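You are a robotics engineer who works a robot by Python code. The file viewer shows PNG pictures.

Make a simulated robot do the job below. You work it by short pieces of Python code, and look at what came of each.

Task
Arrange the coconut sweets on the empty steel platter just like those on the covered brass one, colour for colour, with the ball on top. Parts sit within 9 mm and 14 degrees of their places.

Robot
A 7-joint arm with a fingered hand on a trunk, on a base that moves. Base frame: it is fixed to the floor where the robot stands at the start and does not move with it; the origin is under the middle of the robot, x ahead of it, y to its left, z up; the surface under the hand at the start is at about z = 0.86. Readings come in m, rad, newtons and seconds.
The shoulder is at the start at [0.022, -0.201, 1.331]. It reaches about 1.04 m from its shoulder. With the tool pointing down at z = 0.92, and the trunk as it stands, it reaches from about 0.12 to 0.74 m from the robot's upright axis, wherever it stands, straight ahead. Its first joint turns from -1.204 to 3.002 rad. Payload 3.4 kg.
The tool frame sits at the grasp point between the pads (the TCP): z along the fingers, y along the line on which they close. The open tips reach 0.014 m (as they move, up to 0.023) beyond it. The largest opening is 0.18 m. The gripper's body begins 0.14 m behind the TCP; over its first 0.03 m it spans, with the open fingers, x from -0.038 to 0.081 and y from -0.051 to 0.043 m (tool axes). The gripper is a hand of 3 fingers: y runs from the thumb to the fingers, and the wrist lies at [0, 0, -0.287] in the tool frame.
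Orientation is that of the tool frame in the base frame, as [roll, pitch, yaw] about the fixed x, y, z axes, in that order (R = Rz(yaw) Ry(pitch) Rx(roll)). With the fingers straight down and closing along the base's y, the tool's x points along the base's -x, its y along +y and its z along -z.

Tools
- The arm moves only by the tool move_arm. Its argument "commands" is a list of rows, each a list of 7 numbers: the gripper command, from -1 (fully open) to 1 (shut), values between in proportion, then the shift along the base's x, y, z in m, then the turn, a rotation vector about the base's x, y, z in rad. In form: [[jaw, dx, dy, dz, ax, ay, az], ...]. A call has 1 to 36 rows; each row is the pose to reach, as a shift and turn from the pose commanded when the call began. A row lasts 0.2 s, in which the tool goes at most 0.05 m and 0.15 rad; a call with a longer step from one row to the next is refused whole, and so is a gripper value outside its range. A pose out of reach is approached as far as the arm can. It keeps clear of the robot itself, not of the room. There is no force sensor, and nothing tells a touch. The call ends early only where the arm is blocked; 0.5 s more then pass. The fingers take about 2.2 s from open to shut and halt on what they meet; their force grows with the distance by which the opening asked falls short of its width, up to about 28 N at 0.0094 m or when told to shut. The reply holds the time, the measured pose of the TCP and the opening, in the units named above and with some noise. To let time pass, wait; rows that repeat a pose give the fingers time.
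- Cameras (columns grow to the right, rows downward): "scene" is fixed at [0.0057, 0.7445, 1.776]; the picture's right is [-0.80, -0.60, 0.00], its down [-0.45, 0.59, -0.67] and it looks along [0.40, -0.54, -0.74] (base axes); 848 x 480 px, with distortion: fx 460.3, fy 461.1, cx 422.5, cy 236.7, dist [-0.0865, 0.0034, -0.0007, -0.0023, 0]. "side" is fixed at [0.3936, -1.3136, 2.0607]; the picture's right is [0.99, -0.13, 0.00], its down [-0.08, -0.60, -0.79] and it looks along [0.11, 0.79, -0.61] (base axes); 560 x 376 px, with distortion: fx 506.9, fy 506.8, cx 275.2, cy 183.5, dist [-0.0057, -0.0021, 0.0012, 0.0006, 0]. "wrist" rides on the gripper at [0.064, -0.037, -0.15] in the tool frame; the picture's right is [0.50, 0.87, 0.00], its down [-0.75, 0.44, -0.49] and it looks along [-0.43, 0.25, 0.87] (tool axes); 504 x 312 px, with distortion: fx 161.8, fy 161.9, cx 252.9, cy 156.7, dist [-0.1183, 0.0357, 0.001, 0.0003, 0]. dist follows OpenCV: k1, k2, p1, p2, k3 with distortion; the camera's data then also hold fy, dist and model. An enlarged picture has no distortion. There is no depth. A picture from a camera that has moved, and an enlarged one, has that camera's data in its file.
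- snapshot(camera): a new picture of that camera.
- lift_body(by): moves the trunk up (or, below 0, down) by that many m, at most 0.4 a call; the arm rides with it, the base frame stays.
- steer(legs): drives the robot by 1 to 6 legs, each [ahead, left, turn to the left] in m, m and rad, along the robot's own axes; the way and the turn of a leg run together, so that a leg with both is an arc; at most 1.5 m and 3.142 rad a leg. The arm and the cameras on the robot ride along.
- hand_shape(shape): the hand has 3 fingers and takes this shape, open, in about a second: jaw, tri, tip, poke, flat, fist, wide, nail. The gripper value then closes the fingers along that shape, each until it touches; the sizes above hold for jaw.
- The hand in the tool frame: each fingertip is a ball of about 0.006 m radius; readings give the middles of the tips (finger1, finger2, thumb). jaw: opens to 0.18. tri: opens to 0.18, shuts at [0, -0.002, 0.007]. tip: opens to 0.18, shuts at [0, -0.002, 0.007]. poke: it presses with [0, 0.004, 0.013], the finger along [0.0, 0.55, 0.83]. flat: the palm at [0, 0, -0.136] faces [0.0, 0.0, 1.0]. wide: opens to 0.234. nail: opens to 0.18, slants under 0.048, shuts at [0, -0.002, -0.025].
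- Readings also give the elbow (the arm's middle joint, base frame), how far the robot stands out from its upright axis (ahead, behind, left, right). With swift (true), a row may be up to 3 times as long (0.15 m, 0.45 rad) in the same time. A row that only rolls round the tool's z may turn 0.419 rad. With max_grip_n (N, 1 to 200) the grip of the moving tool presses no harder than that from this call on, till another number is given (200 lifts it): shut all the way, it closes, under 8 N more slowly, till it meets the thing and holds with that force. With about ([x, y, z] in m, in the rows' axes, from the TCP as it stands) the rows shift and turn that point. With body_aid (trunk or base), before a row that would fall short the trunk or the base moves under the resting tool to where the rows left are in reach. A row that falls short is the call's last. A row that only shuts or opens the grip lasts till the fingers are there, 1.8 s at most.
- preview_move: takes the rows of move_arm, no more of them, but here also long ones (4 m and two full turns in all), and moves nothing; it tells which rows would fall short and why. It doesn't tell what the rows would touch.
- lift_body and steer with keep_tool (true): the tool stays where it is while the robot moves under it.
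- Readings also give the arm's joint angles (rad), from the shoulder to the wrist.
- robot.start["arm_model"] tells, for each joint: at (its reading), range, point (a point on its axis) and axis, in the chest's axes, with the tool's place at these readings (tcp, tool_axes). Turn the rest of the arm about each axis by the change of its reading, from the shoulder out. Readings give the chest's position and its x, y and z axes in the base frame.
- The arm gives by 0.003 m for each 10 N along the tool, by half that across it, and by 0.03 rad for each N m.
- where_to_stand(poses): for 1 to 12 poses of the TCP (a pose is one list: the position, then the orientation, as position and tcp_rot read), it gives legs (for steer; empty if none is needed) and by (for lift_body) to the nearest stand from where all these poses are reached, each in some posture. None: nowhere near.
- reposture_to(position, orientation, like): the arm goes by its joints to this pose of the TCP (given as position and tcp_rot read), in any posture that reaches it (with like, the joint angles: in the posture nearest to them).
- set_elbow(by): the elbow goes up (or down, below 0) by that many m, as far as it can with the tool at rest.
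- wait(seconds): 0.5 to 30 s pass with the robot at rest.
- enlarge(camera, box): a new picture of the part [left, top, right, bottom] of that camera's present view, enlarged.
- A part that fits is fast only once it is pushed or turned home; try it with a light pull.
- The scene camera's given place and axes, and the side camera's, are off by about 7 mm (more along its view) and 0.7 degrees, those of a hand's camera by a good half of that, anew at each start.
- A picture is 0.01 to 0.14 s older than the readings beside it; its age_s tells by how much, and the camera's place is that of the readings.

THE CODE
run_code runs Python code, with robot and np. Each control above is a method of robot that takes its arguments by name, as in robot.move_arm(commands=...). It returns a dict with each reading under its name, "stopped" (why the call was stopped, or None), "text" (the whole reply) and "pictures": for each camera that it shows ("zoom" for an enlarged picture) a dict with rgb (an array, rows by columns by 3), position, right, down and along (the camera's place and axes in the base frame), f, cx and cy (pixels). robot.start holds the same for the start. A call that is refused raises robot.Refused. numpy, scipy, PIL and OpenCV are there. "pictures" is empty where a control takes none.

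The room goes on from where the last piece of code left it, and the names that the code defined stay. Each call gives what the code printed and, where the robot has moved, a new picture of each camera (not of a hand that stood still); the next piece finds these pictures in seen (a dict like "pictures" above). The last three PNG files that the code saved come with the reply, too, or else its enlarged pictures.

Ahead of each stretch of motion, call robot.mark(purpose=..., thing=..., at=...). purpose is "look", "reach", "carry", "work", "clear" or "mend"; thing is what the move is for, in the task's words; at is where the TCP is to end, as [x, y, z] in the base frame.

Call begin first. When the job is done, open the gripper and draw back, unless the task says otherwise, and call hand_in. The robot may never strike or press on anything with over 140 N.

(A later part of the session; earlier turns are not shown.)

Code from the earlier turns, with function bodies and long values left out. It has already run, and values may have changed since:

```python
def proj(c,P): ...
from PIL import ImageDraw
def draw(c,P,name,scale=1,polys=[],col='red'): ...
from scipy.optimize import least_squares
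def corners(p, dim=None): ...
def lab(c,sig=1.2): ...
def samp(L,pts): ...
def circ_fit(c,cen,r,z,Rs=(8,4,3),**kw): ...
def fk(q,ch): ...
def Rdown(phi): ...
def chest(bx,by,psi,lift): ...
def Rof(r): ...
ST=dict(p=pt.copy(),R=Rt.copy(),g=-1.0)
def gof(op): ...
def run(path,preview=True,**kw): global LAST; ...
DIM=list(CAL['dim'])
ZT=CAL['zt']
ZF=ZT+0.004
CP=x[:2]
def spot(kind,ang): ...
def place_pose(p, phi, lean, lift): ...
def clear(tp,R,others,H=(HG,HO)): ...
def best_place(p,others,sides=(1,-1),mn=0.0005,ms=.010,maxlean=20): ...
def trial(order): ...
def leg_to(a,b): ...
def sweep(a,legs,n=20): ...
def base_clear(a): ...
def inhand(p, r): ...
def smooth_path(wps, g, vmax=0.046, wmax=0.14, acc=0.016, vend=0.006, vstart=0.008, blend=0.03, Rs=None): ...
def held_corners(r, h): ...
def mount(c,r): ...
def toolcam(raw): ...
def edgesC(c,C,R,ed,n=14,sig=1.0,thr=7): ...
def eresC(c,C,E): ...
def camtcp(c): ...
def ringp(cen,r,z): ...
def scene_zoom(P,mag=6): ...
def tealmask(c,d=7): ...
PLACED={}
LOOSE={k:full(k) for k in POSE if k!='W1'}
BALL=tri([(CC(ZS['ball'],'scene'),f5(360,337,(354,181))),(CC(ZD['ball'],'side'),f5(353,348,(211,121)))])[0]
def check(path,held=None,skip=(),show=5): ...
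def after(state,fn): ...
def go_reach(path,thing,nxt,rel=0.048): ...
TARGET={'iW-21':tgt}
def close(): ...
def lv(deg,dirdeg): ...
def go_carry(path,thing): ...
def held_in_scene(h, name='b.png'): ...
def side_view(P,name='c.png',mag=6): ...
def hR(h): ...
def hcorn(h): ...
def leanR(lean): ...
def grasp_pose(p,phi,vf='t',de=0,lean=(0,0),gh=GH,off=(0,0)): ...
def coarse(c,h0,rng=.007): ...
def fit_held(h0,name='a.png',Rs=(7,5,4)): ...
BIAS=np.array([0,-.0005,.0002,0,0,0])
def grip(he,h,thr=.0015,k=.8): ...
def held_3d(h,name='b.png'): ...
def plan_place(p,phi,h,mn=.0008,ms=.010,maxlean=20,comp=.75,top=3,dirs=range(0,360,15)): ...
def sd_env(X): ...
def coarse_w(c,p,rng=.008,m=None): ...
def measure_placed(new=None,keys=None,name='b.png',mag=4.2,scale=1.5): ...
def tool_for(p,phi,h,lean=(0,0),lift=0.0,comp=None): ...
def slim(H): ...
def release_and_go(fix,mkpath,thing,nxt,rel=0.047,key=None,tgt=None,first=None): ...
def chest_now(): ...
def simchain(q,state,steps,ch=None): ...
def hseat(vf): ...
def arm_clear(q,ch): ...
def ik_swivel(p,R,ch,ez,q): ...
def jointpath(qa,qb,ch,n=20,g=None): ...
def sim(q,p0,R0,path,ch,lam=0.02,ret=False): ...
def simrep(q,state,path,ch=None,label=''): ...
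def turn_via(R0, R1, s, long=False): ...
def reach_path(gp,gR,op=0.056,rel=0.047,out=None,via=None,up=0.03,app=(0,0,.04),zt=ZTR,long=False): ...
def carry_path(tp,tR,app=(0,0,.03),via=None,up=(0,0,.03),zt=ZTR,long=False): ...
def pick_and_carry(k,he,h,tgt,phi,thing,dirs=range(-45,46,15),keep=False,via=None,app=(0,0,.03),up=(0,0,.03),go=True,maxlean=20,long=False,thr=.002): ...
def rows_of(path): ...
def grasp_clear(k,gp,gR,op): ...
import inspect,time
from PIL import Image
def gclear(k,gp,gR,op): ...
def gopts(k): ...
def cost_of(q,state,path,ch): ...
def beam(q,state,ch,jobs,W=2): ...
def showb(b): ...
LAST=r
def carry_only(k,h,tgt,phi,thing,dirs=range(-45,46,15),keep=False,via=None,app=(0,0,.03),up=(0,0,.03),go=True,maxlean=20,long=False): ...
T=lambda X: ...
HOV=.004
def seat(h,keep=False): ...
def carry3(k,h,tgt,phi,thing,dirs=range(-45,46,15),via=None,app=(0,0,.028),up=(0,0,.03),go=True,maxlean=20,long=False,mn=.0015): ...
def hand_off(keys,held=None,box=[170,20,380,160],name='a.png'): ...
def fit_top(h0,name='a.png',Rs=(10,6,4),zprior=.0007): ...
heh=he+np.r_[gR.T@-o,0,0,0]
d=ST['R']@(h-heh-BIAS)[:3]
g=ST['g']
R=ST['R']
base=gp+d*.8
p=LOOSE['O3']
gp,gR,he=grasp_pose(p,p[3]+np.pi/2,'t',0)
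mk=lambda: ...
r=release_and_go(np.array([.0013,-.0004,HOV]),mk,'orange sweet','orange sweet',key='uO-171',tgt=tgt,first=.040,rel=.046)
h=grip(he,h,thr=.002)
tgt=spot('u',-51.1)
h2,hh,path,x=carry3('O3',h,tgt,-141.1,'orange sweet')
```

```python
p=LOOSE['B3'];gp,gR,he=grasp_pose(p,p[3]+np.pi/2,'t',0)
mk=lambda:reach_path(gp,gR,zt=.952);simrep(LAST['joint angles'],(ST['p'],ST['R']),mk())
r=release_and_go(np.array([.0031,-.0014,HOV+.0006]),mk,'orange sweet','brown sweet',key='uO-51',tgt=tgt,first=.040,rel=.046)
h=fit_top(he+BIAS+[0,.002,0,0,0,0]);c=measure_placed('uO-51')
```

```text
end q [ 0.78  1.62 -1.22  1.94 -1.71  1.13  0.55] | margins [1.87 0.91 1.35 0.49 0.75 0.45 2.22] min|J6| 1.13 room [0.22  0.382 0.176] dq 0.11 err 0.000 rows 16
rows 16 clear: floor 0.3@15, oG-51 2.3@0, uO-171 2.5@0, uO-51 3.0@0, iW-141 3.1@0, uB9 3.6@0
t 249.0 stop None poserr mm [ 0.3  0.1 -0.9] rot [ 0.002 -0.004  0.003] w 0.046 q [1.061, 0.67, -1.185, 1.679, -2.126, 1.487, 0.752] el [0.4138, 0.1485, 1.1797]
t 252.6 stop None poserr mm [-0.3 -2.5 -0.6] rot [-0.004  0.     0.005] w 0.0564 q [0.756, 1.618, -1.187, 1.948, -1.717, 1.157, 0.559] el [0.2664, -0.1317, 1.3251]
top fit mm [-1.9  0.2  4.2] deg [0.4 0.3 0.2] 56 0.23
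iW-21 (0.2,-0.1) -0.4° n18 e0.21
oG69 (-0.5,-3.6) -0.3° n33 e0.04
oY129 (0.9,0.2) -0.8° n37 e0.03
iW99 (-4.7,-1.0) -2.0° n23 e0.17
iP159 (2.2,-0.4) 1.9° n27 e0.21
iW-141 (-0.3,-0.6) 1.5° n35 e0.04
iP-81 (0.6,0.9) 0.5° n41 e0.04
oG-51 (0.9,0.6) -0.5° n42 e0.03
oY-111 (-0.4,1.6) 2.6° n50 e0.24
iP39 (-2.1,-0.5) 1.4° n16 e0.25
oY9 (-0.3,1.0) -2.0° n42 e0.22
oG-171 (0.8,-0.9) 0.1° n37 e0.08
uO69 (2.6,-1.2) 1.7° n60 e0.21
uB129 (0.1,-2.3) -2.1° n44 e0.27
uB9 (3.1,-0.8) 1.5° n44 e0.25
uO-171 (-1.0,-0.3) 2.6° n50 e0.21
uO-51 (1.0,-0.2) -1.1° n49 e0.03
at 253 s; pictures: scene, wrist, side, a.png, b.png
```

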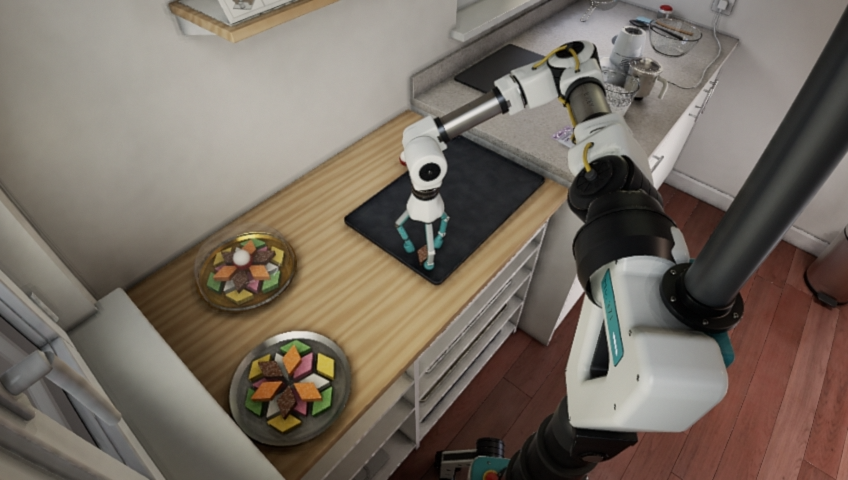

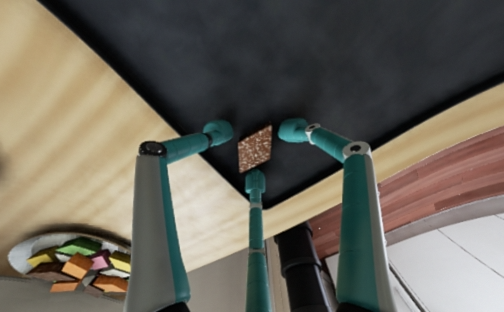

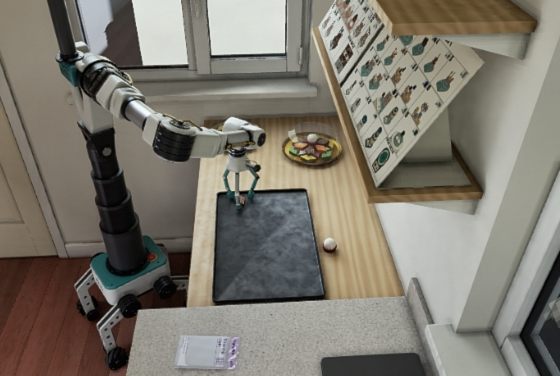

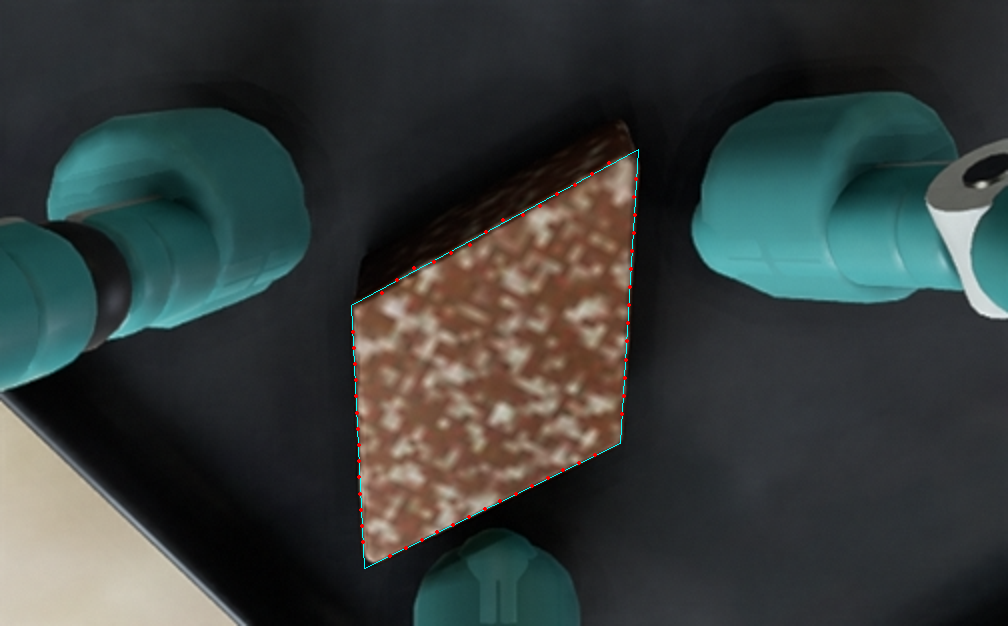

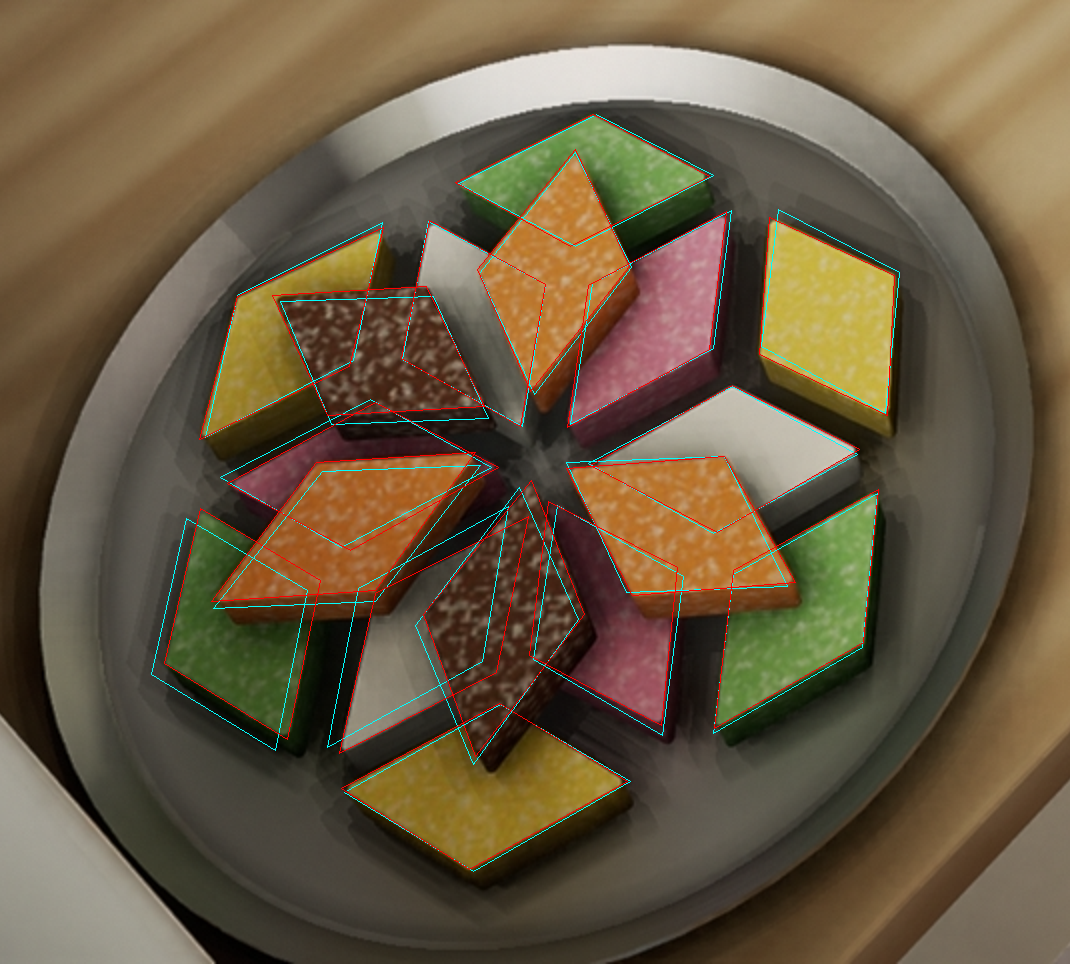

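```python
robot.mark(purpose='reach',thing='brown sweet',at=[float(v) for v in gp])
h_=grip(he,h,thr=.0015);h=fit_top(he+BIAS);print('vertex x mm',((h[:3]+hR(h)@[0,-DIM[1],0])*1e3).round(1))
tgt=spot('u',-111.1);KICK=.1
h2,hh,path,x=carry3('B3',h,tgt,158.9,'brown sweet',dirs=range(45,121,15),go=False,mn=.0012);KICK=.05
```

```text
t 254.2 stop None poserr mm [ 0.4 -2.7 -0.9] rot [-0.004 -0.002  0.005] w 0.0359 q [0.756, 1.618, -1.187, 1.951, -1.721, 1.157, 0.565] el [0.2676, -0.1339, 1.3231]
[[0.0201, 0.0132, 0.007], [-0.0158, 0.01, 0.0072], [-0.0003, -0.0246, 0.0069]]
held mm [ 2.4 -2.2  4.1] deg [0.3 0.1 5.8] | vs expected [ 2.4 -1.7  0.6] [0.3 0.1 5.8] 60 0.25
top fit mm [ 2.6 -2.3  3.6] deg [0.1 0.1 5.5] 45 0.3
vertex x mm [  4.5 -22.    3.6]
lean 15 dir 75 lift 1.5 fall 9.6 clr [  1.4  16.3 114.9]
rows 17 clear: oY-111 0.6@16, uO-171 1.1@15, uO-51 1.1@15, floor 1.2@0, iW-141 7.9@15, iP-81 11.2@15, uB129 12.4@16, platter 15.5@16
 end q [ 0.99  0.71 -1.11  1.83 -2.12  1.51  1.76] | margins [1.91 0.92 1.39 0.46 0.74 0.45 1.24] min|J6| 1.17 room [0.223 0.386 0.204] dq 0.17 err 0.000 rows 15
not carried []
at 254 s; pictures: scene, wrist, side, a.png
```

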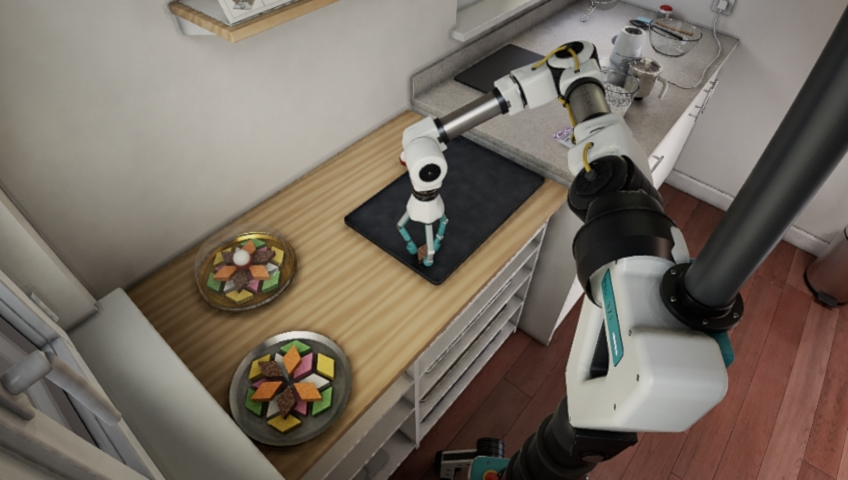

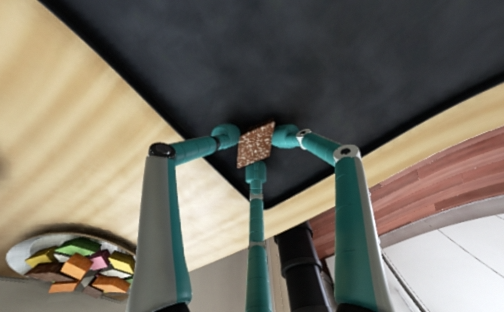

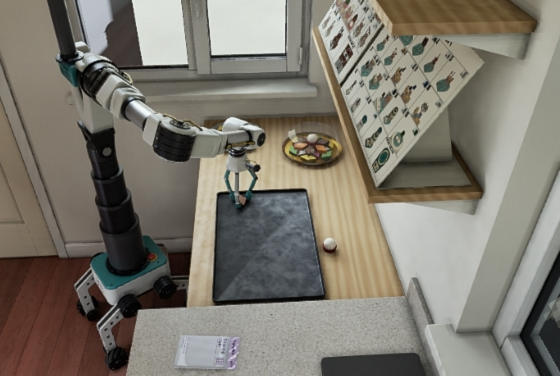

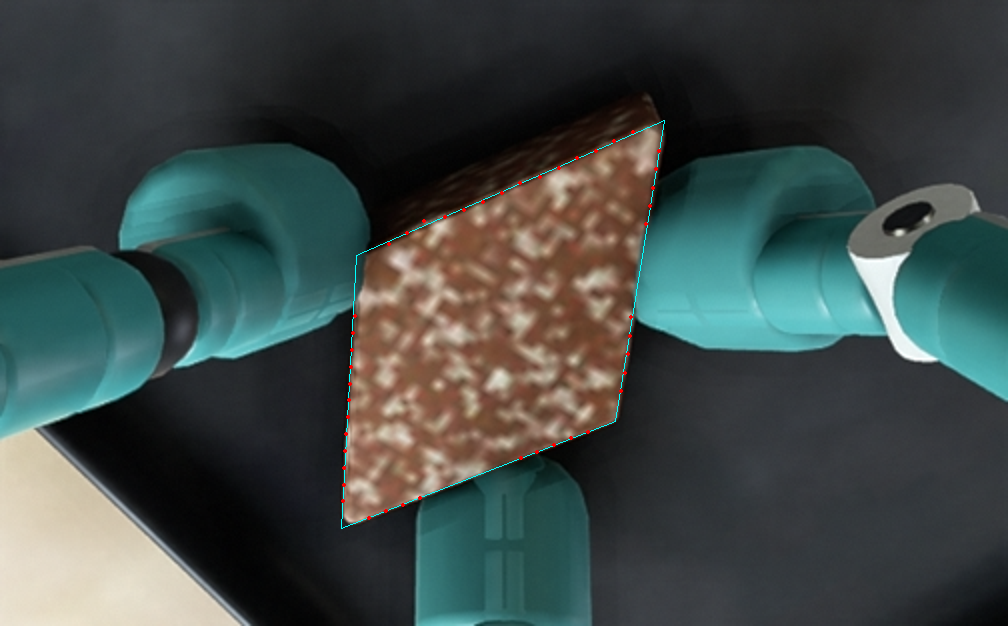

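```python
go_carry(path,'brown sweet');h2=fit_top(hh);x=held_3d(hh)
xo=hand_off([k for k in PLACED],held=h2,box=[170,90,380,250],name='c.png');print('piece off',((xo[:3]+ST['R']@(h2-hh)[:3])*1e3).round(1))
```

```text
t 257.7 stop None poserr mm [-0.9 -0.6 -0.4] rot [-0.001  0.     0.005] w 0.0367 q [1.005, 0.723, -1.143, 1.838, -2.115, 1.484, 1.778] el [0.4111, 0.1263, 1.166]
[[0.0202, 0.0115, 0.0067], [-0.0176, 0.0092, 0.0071], [0.0, -0.0263, 0.0068]]
top fit mm [ 2.5 -3.3  4.2] deg [0.4 0.5 4.6] 48 0.35
fixed cams: held off mm [ 1.7 -1.8  0.8] yaw 2.3 [26, 7] 0.52
hand off mm [ 1.6 -1.2  0.3] yaw 0.3 [15, 23, 30, 9, 7, 4, 22, 45, 34, 6, 23, 39, 56, 34, 25, 35, 35] 0.44
piece off [ 2.2 -1.2  0.3]
at 258 s; pictures: scene, wrist, side, a.png, b.png, c.png
```

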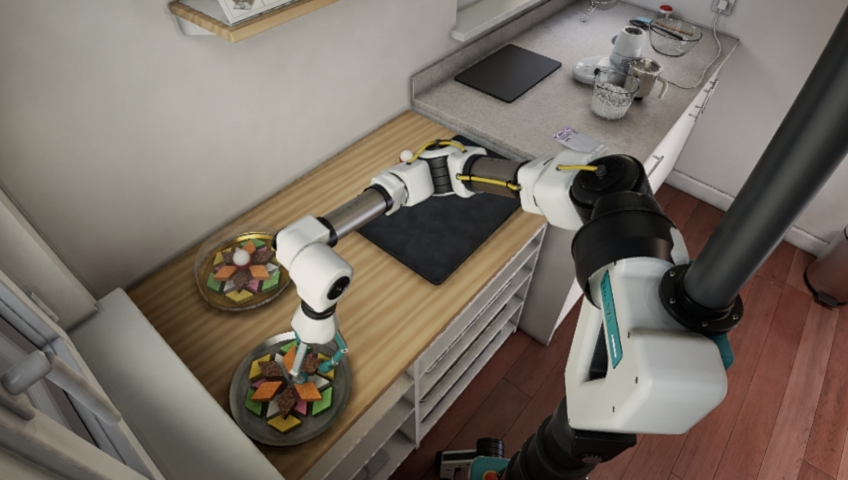

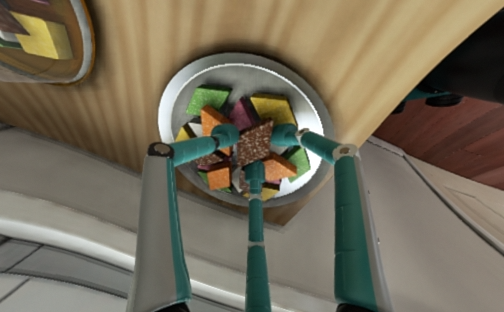

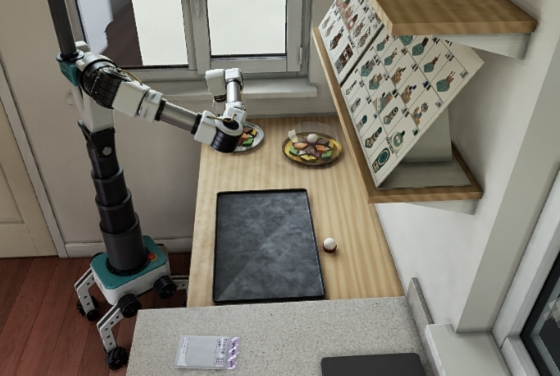

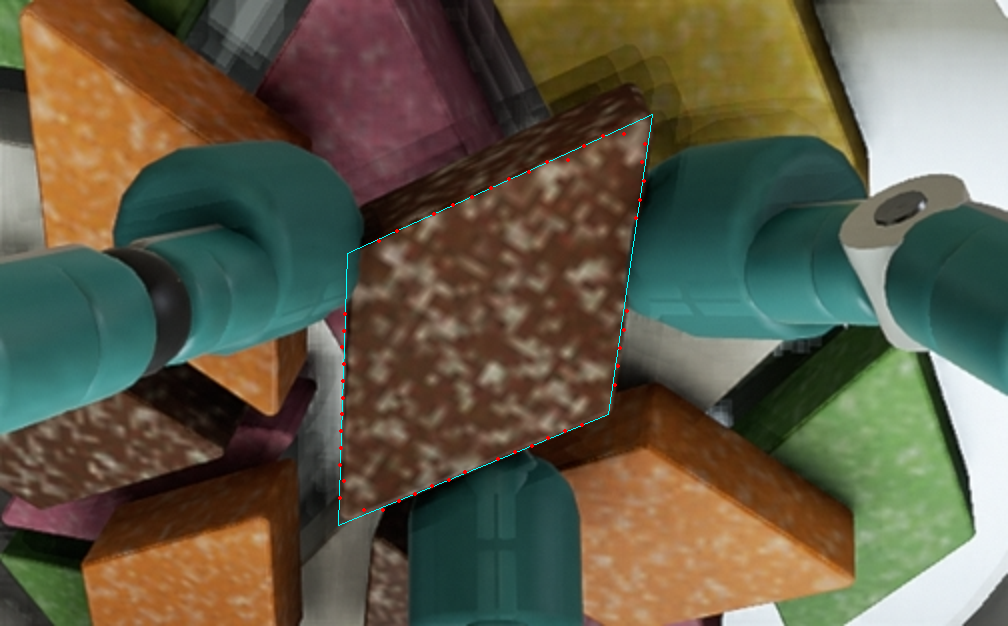

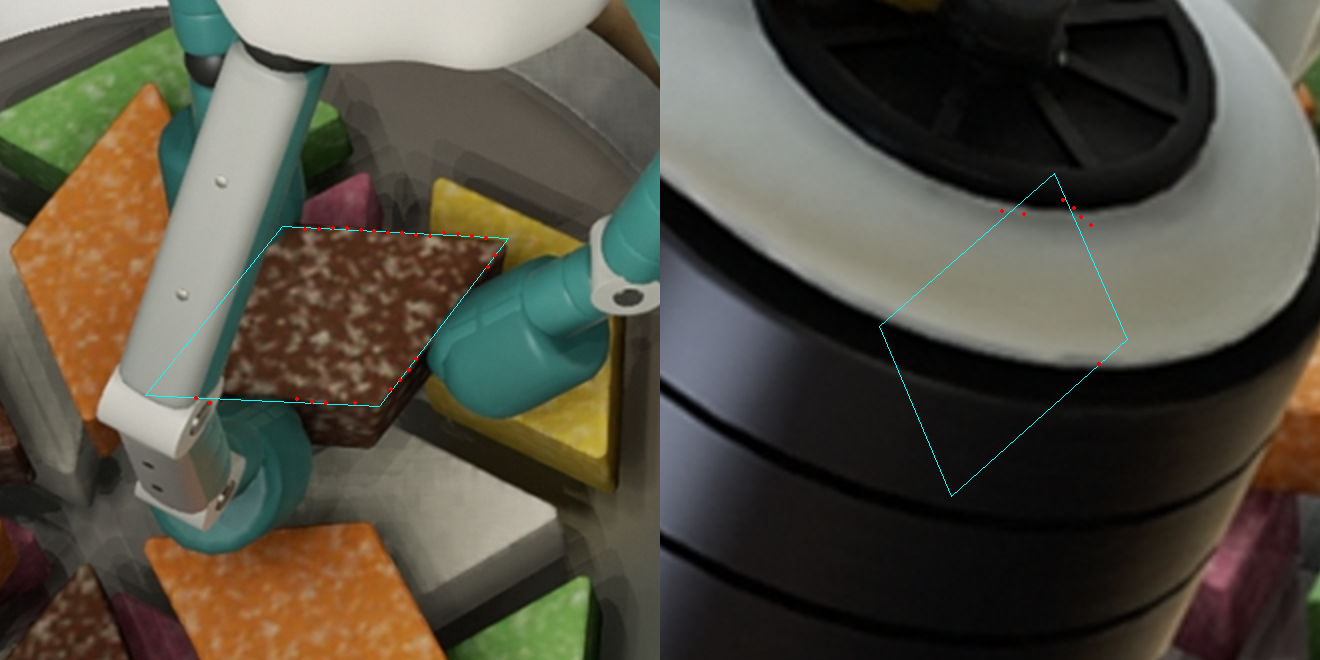

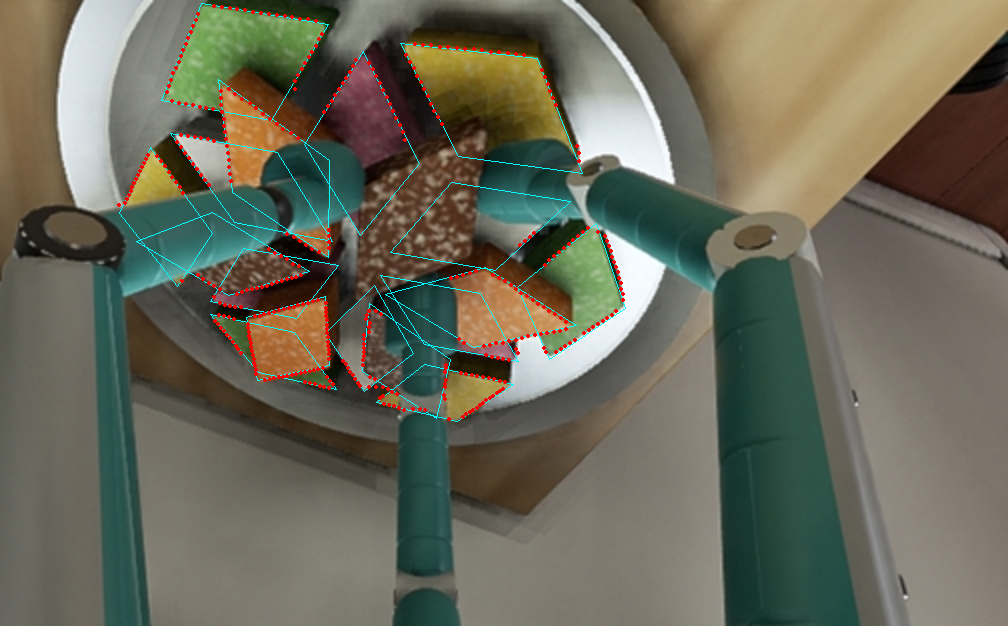

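```python
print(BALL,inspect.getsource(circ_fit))
gb=np.r_[BALL[:2],ZT+.012+.007];Rb=Rdown(np.radians(176));pb=np.r_[CP+[.0005,-.0004],ZF+2*DIM[2]+.012+.007+.001]
a0=np.array(LAST['robot x, y, heading']);q=np.array(LAST['joint angles']);st=(ST['p'],ST['R'],gof(.047))
lift=after(st,lambda:smooth_path([(ST['p']+[0,0,.05],ST['R'])],gof(.056)));q1=sim(q,st[0],st[1],lift,chest_now())
for a in[(-.066,.2,29),(-.07,.22,35),(-.07,.24,42),(-.066,.25,50)]:
    A=np.array([a[0],a[1],np.radians(a[2])]);leg=leg_to(a0,A);S=sweep(a0,[leg]);ch=chest(*A,0);pp,RR,_,_=fk(q1,ch)
    print(a,np.round(leg,3),'base %.3f'%min(base_clear(s) for s in S),'hand',pp.round(3))
    pth=[(*fk(q1,chest(*s,0))[:2],gof(.056)) for s in S];after(pth[0],lambda:check(pth[1:],show=3))
    simchain(q1,(pp,RR,gof(.056)),[('  reach',lambda:reach_path(gb,Rb,op=.06,out=(0,0,.001),zt=.96,app=(0,0,.06))),('  carry',lambda:carry_path(pb,Rb,zt=.96))],ch)
c=scene_zoom(BALL,7);draw(c,[BALL],'a.png',1);side_view(BALL,'b.png',7)
```

```text
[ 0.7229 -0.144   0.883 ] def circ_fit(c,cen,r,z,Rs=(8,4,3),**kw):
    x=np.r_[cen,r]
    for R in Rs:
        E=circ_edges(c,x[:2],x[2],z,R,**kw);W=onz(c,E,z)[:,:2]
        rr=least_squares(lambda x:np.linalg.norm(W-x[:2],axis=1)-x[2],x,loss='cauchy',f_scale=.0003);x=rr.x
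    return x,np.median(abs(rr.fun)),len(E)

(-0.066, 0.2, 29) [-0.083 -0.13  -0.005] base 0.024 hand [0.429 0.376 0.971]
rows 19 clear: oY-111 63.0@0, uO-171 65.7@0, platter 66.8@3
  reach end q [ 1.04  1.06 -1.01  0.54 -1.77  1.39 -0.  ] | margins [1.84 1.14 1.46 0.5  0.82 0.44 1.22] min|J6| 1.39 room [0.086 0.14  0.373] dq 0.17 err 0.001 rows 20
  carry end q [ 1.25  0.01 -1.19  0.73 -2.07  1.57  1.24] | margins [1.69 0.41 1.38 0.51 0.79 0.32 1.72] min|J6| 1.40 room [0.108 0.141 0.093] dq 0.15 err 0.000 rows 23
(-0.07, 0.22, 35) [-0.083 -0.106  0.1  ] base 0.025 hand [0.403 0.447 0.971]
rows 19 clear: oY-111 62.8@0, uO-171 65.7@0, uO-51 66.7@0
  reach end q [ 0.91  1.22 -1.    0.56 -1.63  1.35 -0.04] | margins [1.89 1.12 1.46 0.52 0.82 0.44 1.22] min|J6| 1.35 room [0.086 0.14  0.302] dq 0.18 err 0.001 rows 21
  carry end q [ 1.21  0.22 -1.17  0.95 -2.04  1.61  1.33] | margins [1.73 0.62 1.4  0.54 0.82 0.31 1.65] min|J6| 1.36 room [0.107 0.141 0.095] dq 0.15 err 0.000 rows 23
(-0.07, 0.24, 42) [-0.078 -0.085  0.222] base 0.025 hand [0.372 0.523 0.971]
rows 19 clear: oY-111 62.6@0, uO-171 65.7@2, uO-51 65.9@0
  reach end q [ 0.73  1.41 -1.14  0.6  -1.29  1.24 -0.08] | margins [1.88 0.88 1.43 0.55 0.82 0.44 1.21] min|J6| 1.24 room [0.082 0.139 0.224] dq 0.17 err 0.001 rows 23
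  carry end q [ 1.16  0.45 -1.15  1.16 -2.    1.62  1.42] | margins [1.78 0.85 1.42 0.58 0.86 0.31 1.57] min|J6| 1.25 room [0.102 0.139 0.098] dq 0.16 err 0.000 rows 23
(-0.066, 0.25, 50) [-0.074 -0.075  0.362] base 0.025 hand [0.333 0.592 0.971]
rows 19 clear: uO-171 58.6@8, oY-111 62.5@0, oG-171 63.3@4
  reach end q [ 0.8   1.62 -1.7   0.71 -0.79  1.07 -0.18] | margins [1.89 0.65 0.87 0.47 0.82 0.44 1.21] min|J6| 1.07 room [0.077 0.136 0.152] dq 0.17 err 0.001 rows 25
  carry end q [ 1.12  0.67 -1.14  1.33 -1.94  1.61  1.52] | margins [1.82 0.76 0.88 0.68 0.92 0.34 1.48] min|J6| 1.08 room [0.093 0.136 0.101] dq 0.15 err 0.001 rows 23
at 258 s; pictures: a.png, b.png
```

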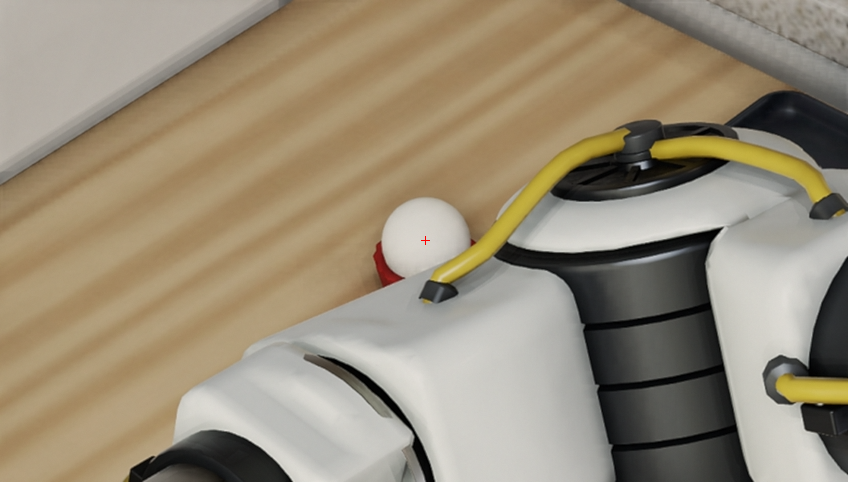

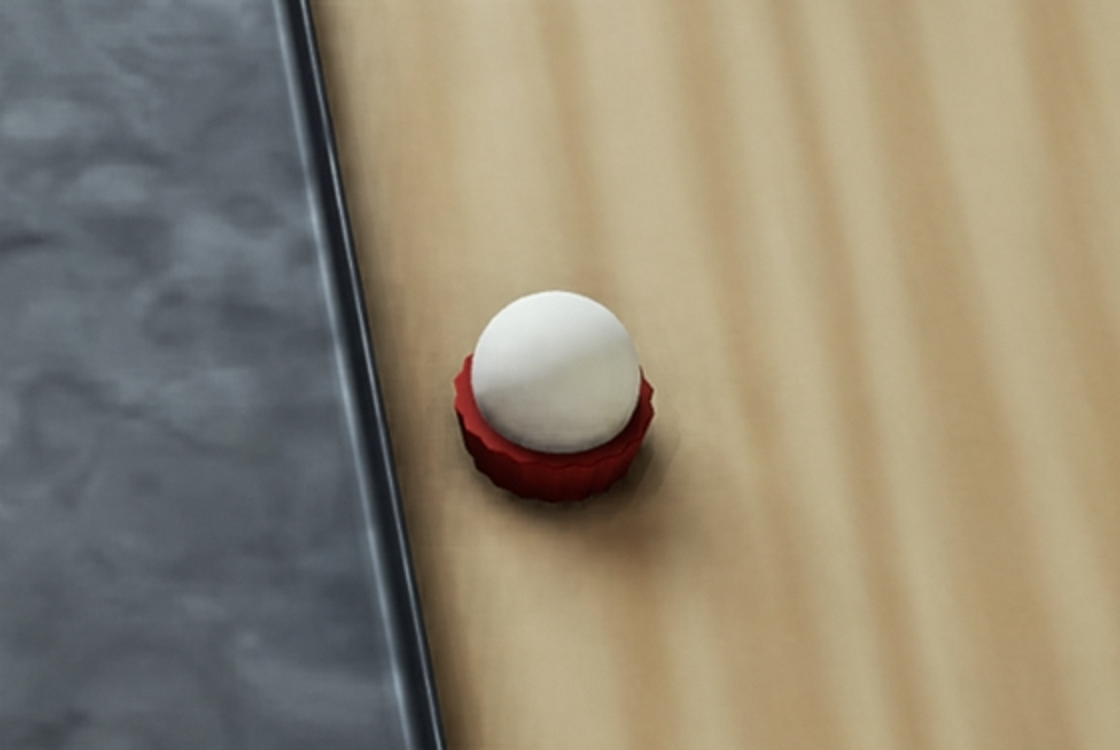

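```python
fix=np.array([.0021,-.0013,HOV+.0001]);p=ST['p']-fix;R=ST['R'].copy();PLACED['uB-111']=tgt.copy();TARGET['uB-111']=tgt.copy()
up=after((p,R,gof(.046)),lambda:smooth_path([(p+[0,0,.03],R),(p+[.03,-.05,.055],turn_via(R,Rb,.3))],gof(.06),vstart=.006,vend=.014,blend=.015))
up=[(a,b,gof(.046) if a[2]<p[2]+.018 else g) for a,b,g in up]
after((p,R,gof(.046)),lambda:check(up))
path=[(p,R,1.0),(p,R,gof(.040)),(p,R,gof(.046))]+up
robot.mark(purpose='clear',thing='brown sweet',at=[float(v) for v in path[-1][0]]);r=run(path)
c=measure_placed('uB-111')
```

```text
rows 5 clear: oY-111 2.3@0, uO-51 3.4@0, uO-171 3.7@0, uB-111 4.6@0, iW-141 8.9@0
t 260.6 stop None poserr mm [ 1.5 -0.6  1.3] rot [-0.005 -0.     0.003] w 0.0593 q [1.082, 0.812, -1.091, 1.815, -1.957, 1.588, 1.609] el [0.4134, 0.096, 1.2]
iW-21 (0.3,-0.1) -0.4° n18 e0.11
oG69 (-0.5,-3.6) -0.3° n33 e0.04
oY129 (0.9,0.2) -0.8° n37 e0.06
iW99 (-4.7,-1.0) -2.1° n22 e0.15
iP159 (2.2,-0.4) 2.0° n28 e0.23
iW-141 (-0.3,-0.6) 1.7° n29 e0.12
iP-81 (0.6,0.9) 0.6° n19 e0.02
oG-51 (0.9,0.5) -0.4° n27 e0.02
oY-111 (-0.4,1.6) 2.6° n42 e0.13
iP39 (-2.1,-0.5) 1.5° n16 e0.09
oY9 (-0.3,1.1) -2.0° n41 e0.22
oG-171 (0.7,-0.9) 0.1° n38 e0.03
uO69 (2.6,-1.2) 1.7° n60 e0.23
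uB129 (0.0,-2.3) -2.2° n44 e0.26
uB9 (3.1,-0.8) 1.4° n45 e0.25
uO-171 (-1.0,-0.3) 2.6° n50 e0.24
uO-51 (1.0,-0.2) -1.1° n44 e0.03
uB-111 (1.2,-4.5) -3.1° n59 e0.24
at 261 s; pictures: scene, wrist, side, b.png
```

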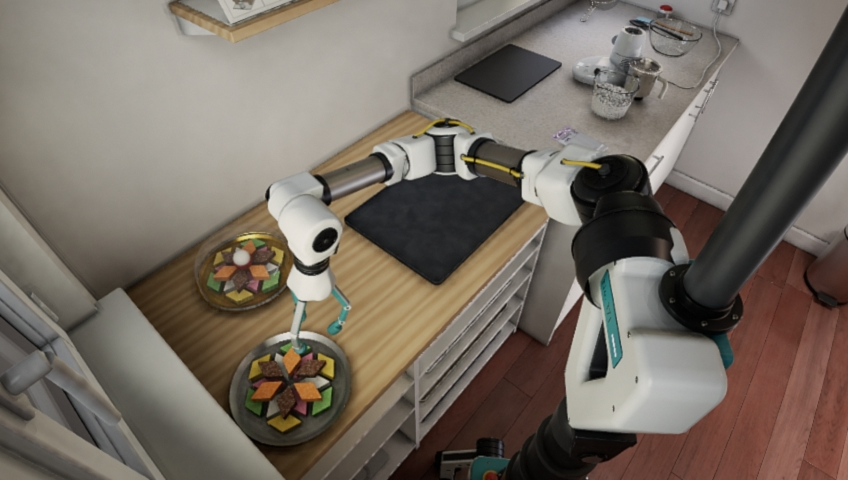

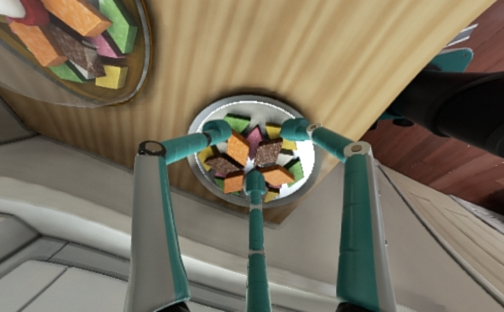

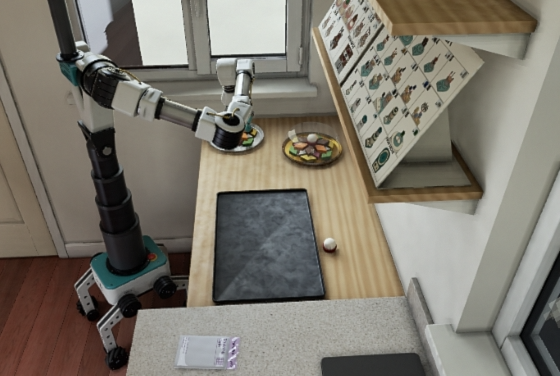

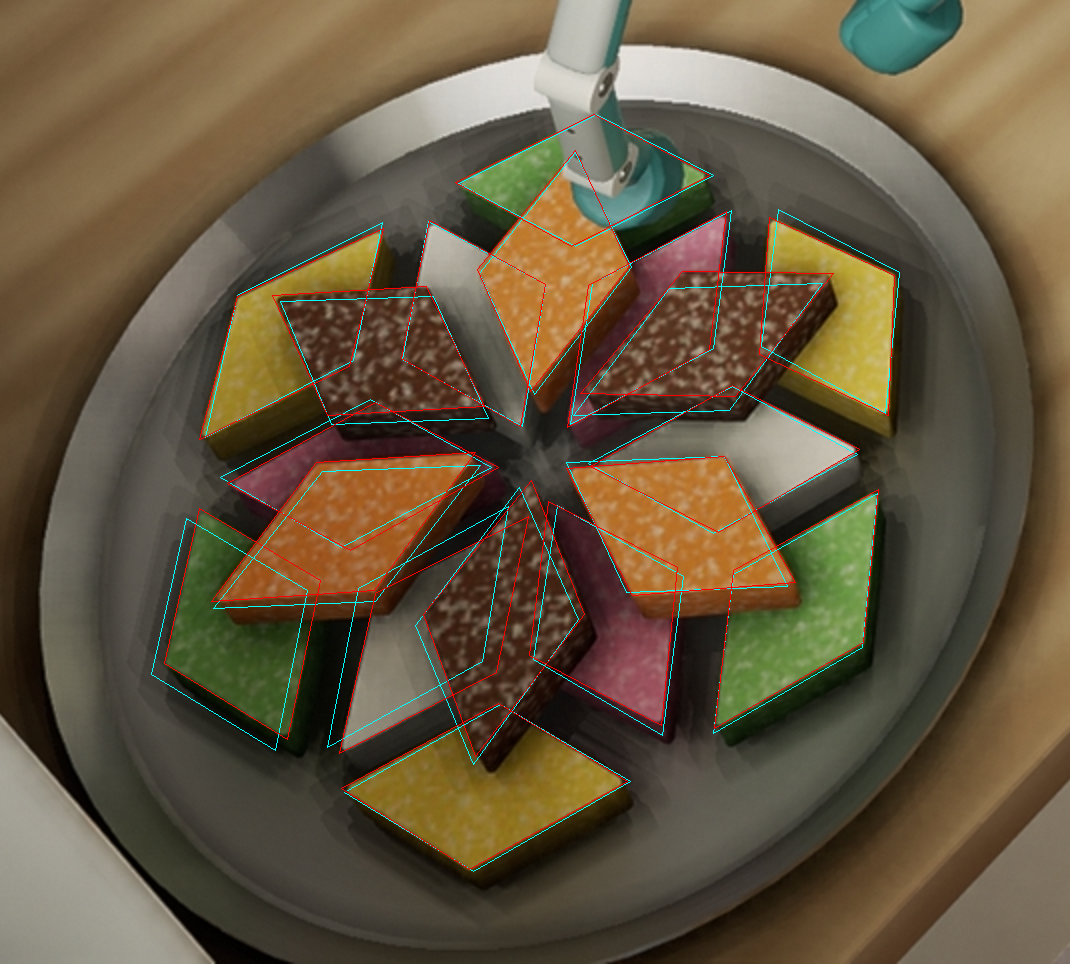

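```python
tips=[]
for k in PLACED:
    if k[0]=='u':
        C=corners(PLACED[k])[:4,:2]-CP;tips.append(C[np.argmin(np.linalg.norm(C,axis=1))])
tips=np.array(tips);print((tips*1e3).round(1).tolist(),(np.linalg.norm(tips,axis=1)*1e3).round(1),tips.mean(0)*1e3)
a0=np.array(LAST['robot x, y, heading']);A=np.array([-.067,.195,np.radians(31)]);leg=leg_to(a0,A);print(leg,min(base_clear(s) for s in sweep(a0,[leg])))
pe=fk(np.array(LAST['joint angles']),chest(*A,0))[0];e0=np.array(LAST['position'])-ST['p']
robot.mark(purpose='reach',thing='ball',at=[float(v) for v in pe]);r=robot.steer(legs=[leg]);print(r['text'])
ST.update(p=np.array(r['position'])-.6*e0,R=Rof(r));LAST=r
assert not r['stopped']
gph=gb+[0,0,.02];b=gph+[0,0,.035];d=(b-ST['p'])[:2];d=np.r_[d/np.linalg.norm(d),0]
path=smooth_path([(np.r_[(b-d*.06)[:2],.955],Rb),(b,Rb),(gph,Rb)],gof(.06),vstart=.012,vend=.005,blend=.02,wmax=.146)
bb=check(path,show=6);simrep(LAST['joint angles'],(ST['p'],ST['R']),path);assert min(v[0] for v in bb.values())>.004
robot.mark(purpose='reach',thing='ball',at=[float(v) for v in gph]);r=run(path)
raw=robot.enlarge(camera='wrist',box=[195,95,315,195])['pictures']['zoom'];Image.fromarray(raw['rgb']).resize((1008,624),Image.BICUBIC).save('a.png')
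```

```text
[[8.0, 10.0], [-8.8, 6.6], [15.5, 0.4], [-13.5, -0.7], [9.3, -9.4], [-1.5, -16.7]] [12.8 11.  15.5 13.5 13.2 16.8] [ 1.4946 -1.6533]
[-0.08888156480813329, -0.13237428269968915, 0.030052068118242126] 0.023585704327738488
time_s: 262.6
position: [0.4563, 0.3406, 0.9636]
tcp_rot: [-3.07, 0.164, -1.745]
gripper_width: 0.0593
shape: jaw
fingertips: [[0.0314, 0.0172, 0.0077], [-0.0323, 0.0182, 0.007], [0.0006, -0.0358, 0.0071]]
joint angles: [1.08, 0.813, -1.091, 1.815, -1.957, 1.588, 1.609]
elbow: [0.411, -0.0515, 1.2042]
trunk travel left (down, up): [-0.431, 0.112]
robot x, y, heading: [-0.0628, 0.1963, 0.541]
stands out: [0.581, 0.276, 0.269, 0.55]
chest position: [-0.0578, 0.1956, 1.3244]
chest axes: [[0.8551, 0.5184, -0.0104], [-0.5184, 0.8551, 0.0047], [0.0113, 0.0014, 0.9999]]
rows 17 clear: ball 11.4@16, tray 13.0@16, floor 21.3@16, platter 102.4@0, wall 119.8@14, oY-111 124.7@0
 end q [ 1.01  1.18 -1.02  0.69 -1.72  1.42  0.08] | margins [1.89 1.24 1.48 0.65 0.92 0.42 1.42] min|J6| 1.42 room [0.11  0.14  0.386] dq 0.17 err 0.001 rows 17
t 266.4 stop None poserr mm [ 3.  -0.7 -1.2] rot [-0.001  0.001 -0.001] w 0.0593 q [0.997, 1.175, -0.967, 0.698, -1.758, 1.44, 0.087] el [0.3661, -0.1792, 1.2418]
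at 266 s; pictures: scene, wrist, side, a.png
```

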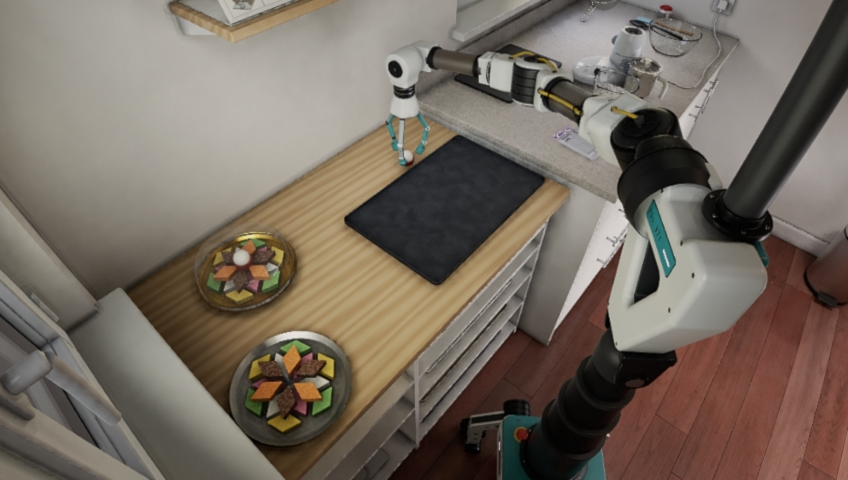

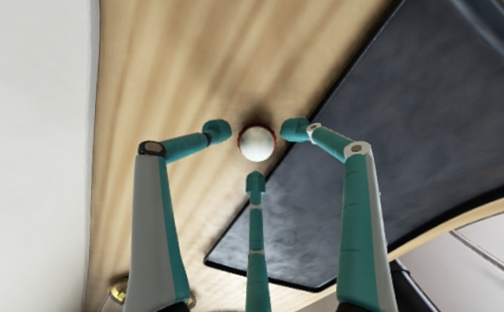

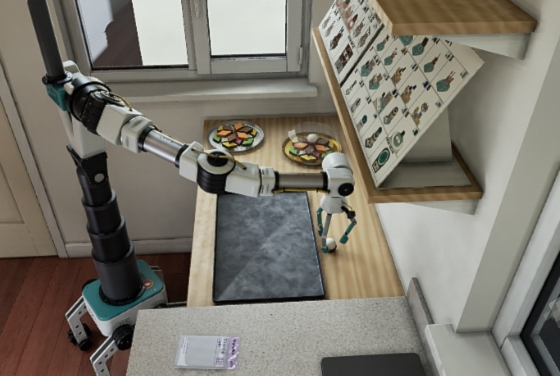

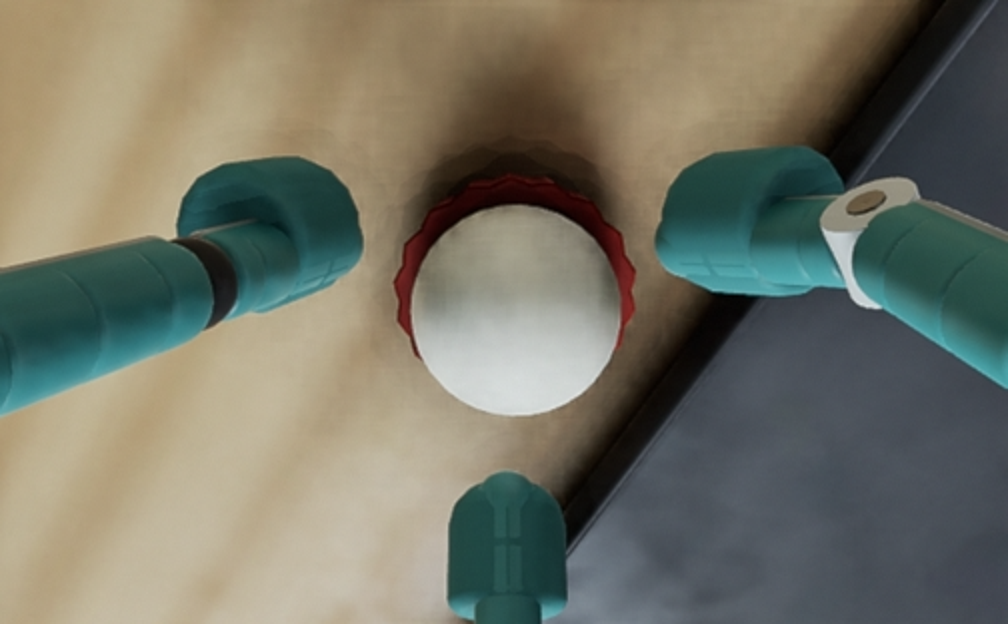

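```python
def sph_outline(c,P,r,n=72):
    v=P-np.array(c['position']);D=np.linalg.norm(v);v=v/D;a=np.cross(v,[1,0,0]);a/=np.linalg.norm(a);b=np.cross(v,a);th=np.linspace(0,2*np.pi,n,endpoint=False)
    return proj(c,P-v*r*r/D+r*np.sqrt(1-(r/D)**2)*(np.outer(np.cos(th),a)+np.outer(np.sin(th),b)))
def fit_sph(c,P,r,Rs=(16,6,4),free=(0,1,3),mask=None):
    x=np.r_[P,r];L=lab(c,1.0);free=list(free)
    for R in Rs:
        q=sph_outline(c,x[:3],x[3]);cen=q.mean(0);ts=np.arange(-R-1,R+1.01,.25);E=[]
        for p in q:
            N=(p-cen)/np.linalg.norm(p-cen);Tn=np.array([-N[1],N[0]]);pr=samp(L,p+np.arange(-1,1.1)[:,None,None]*Tn+ts[None,:,None]*N).mean(0);g=np.linalg.norm(pr[8:]-pr[:-8],axis=1);m=g.argmax()
            e=p+ts[m+4]*N
            if 0<m<len(g)-1 and g[m]>7 and(mask is None or not mask[int(e[1]),int(e[0])]): E.append(e)
        E=np.array(E)
        def f(y):
            z=x.copy();z[free]=y;q=sph_outline(c,z[:3],z[3],180);cc=q.mean(0);an=np.arctan2(*(q-cc).T);o=np.argsort(an)
            return np.linalg.norm(E-cc,axis=1)-np.interp(np.arctan2(*(E-cc).T),an[o],np.linalg.norm(q-cc,axis=1)[o],period=2*np.pi)
        rr=least_squares(f,x[free],loss='cauchy',f_scale=.5,x_scale=.001);x[free]=rr.x
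    return x,E,np.median(abs(rr.fun))
def ball_in_hand(P0,r=.02,free=(0,1,3),name='a.png'):
    raw=robot.enlarge(camera='wrist',box=[195,95,315,195])['pictures']['zoom'];c=toolcam(raw);x,E,e=fit_sph(c,np.array(P0,float),r,free=free,mask=tealmask(c,5))
    th=np.linspace(0,2*np.pi,40);ring=lambda rr,dz:x[:3]+np.c_[rr*np.cos(th),rr*np.sin(th),np.full(40,dz)]
    im=draw(c,None,None,2,polys=[ring(.0235,.008),ring(.0205,.022)]);d=ImageDraw.Draw(im)
    for u,v in (E+.5)*2-.5: d.ellipse([u-1.5,v-1.5,u+1.5,v+1.5],fill='red')
    im.save(name);print('ball in tool frame mm',(x*1e3).round(1),len(E),round(e,2));return x
xb=ball_in_hand([0,0,r['position'][2]-.8833])
print(r['fingertips']);print('world',np.array(r['position'])+Rof(r)@(xb[:3]-BIAS[:3]),BALL)
side_view(BALL+[0,0,.01],'b.png',7);draw(scene_zoom(BALL+[0,0,.01],7),[BALL],'c.png',1)
```

```text
ball in tool frame mm [ 1.9  1.4 15.8 19.6] 72 0.03
[[0.0314, 0.0172, 0.0077], [-0.0323, 0.0182, 0.007], [0.0006, -0.0358, 0.0071]]
world [ 0.7239 -0.1465  0.8835] [ 0.7229 -0.144   0.883 ]
at 266 s; pictures: a.png, b.png, c.png
```

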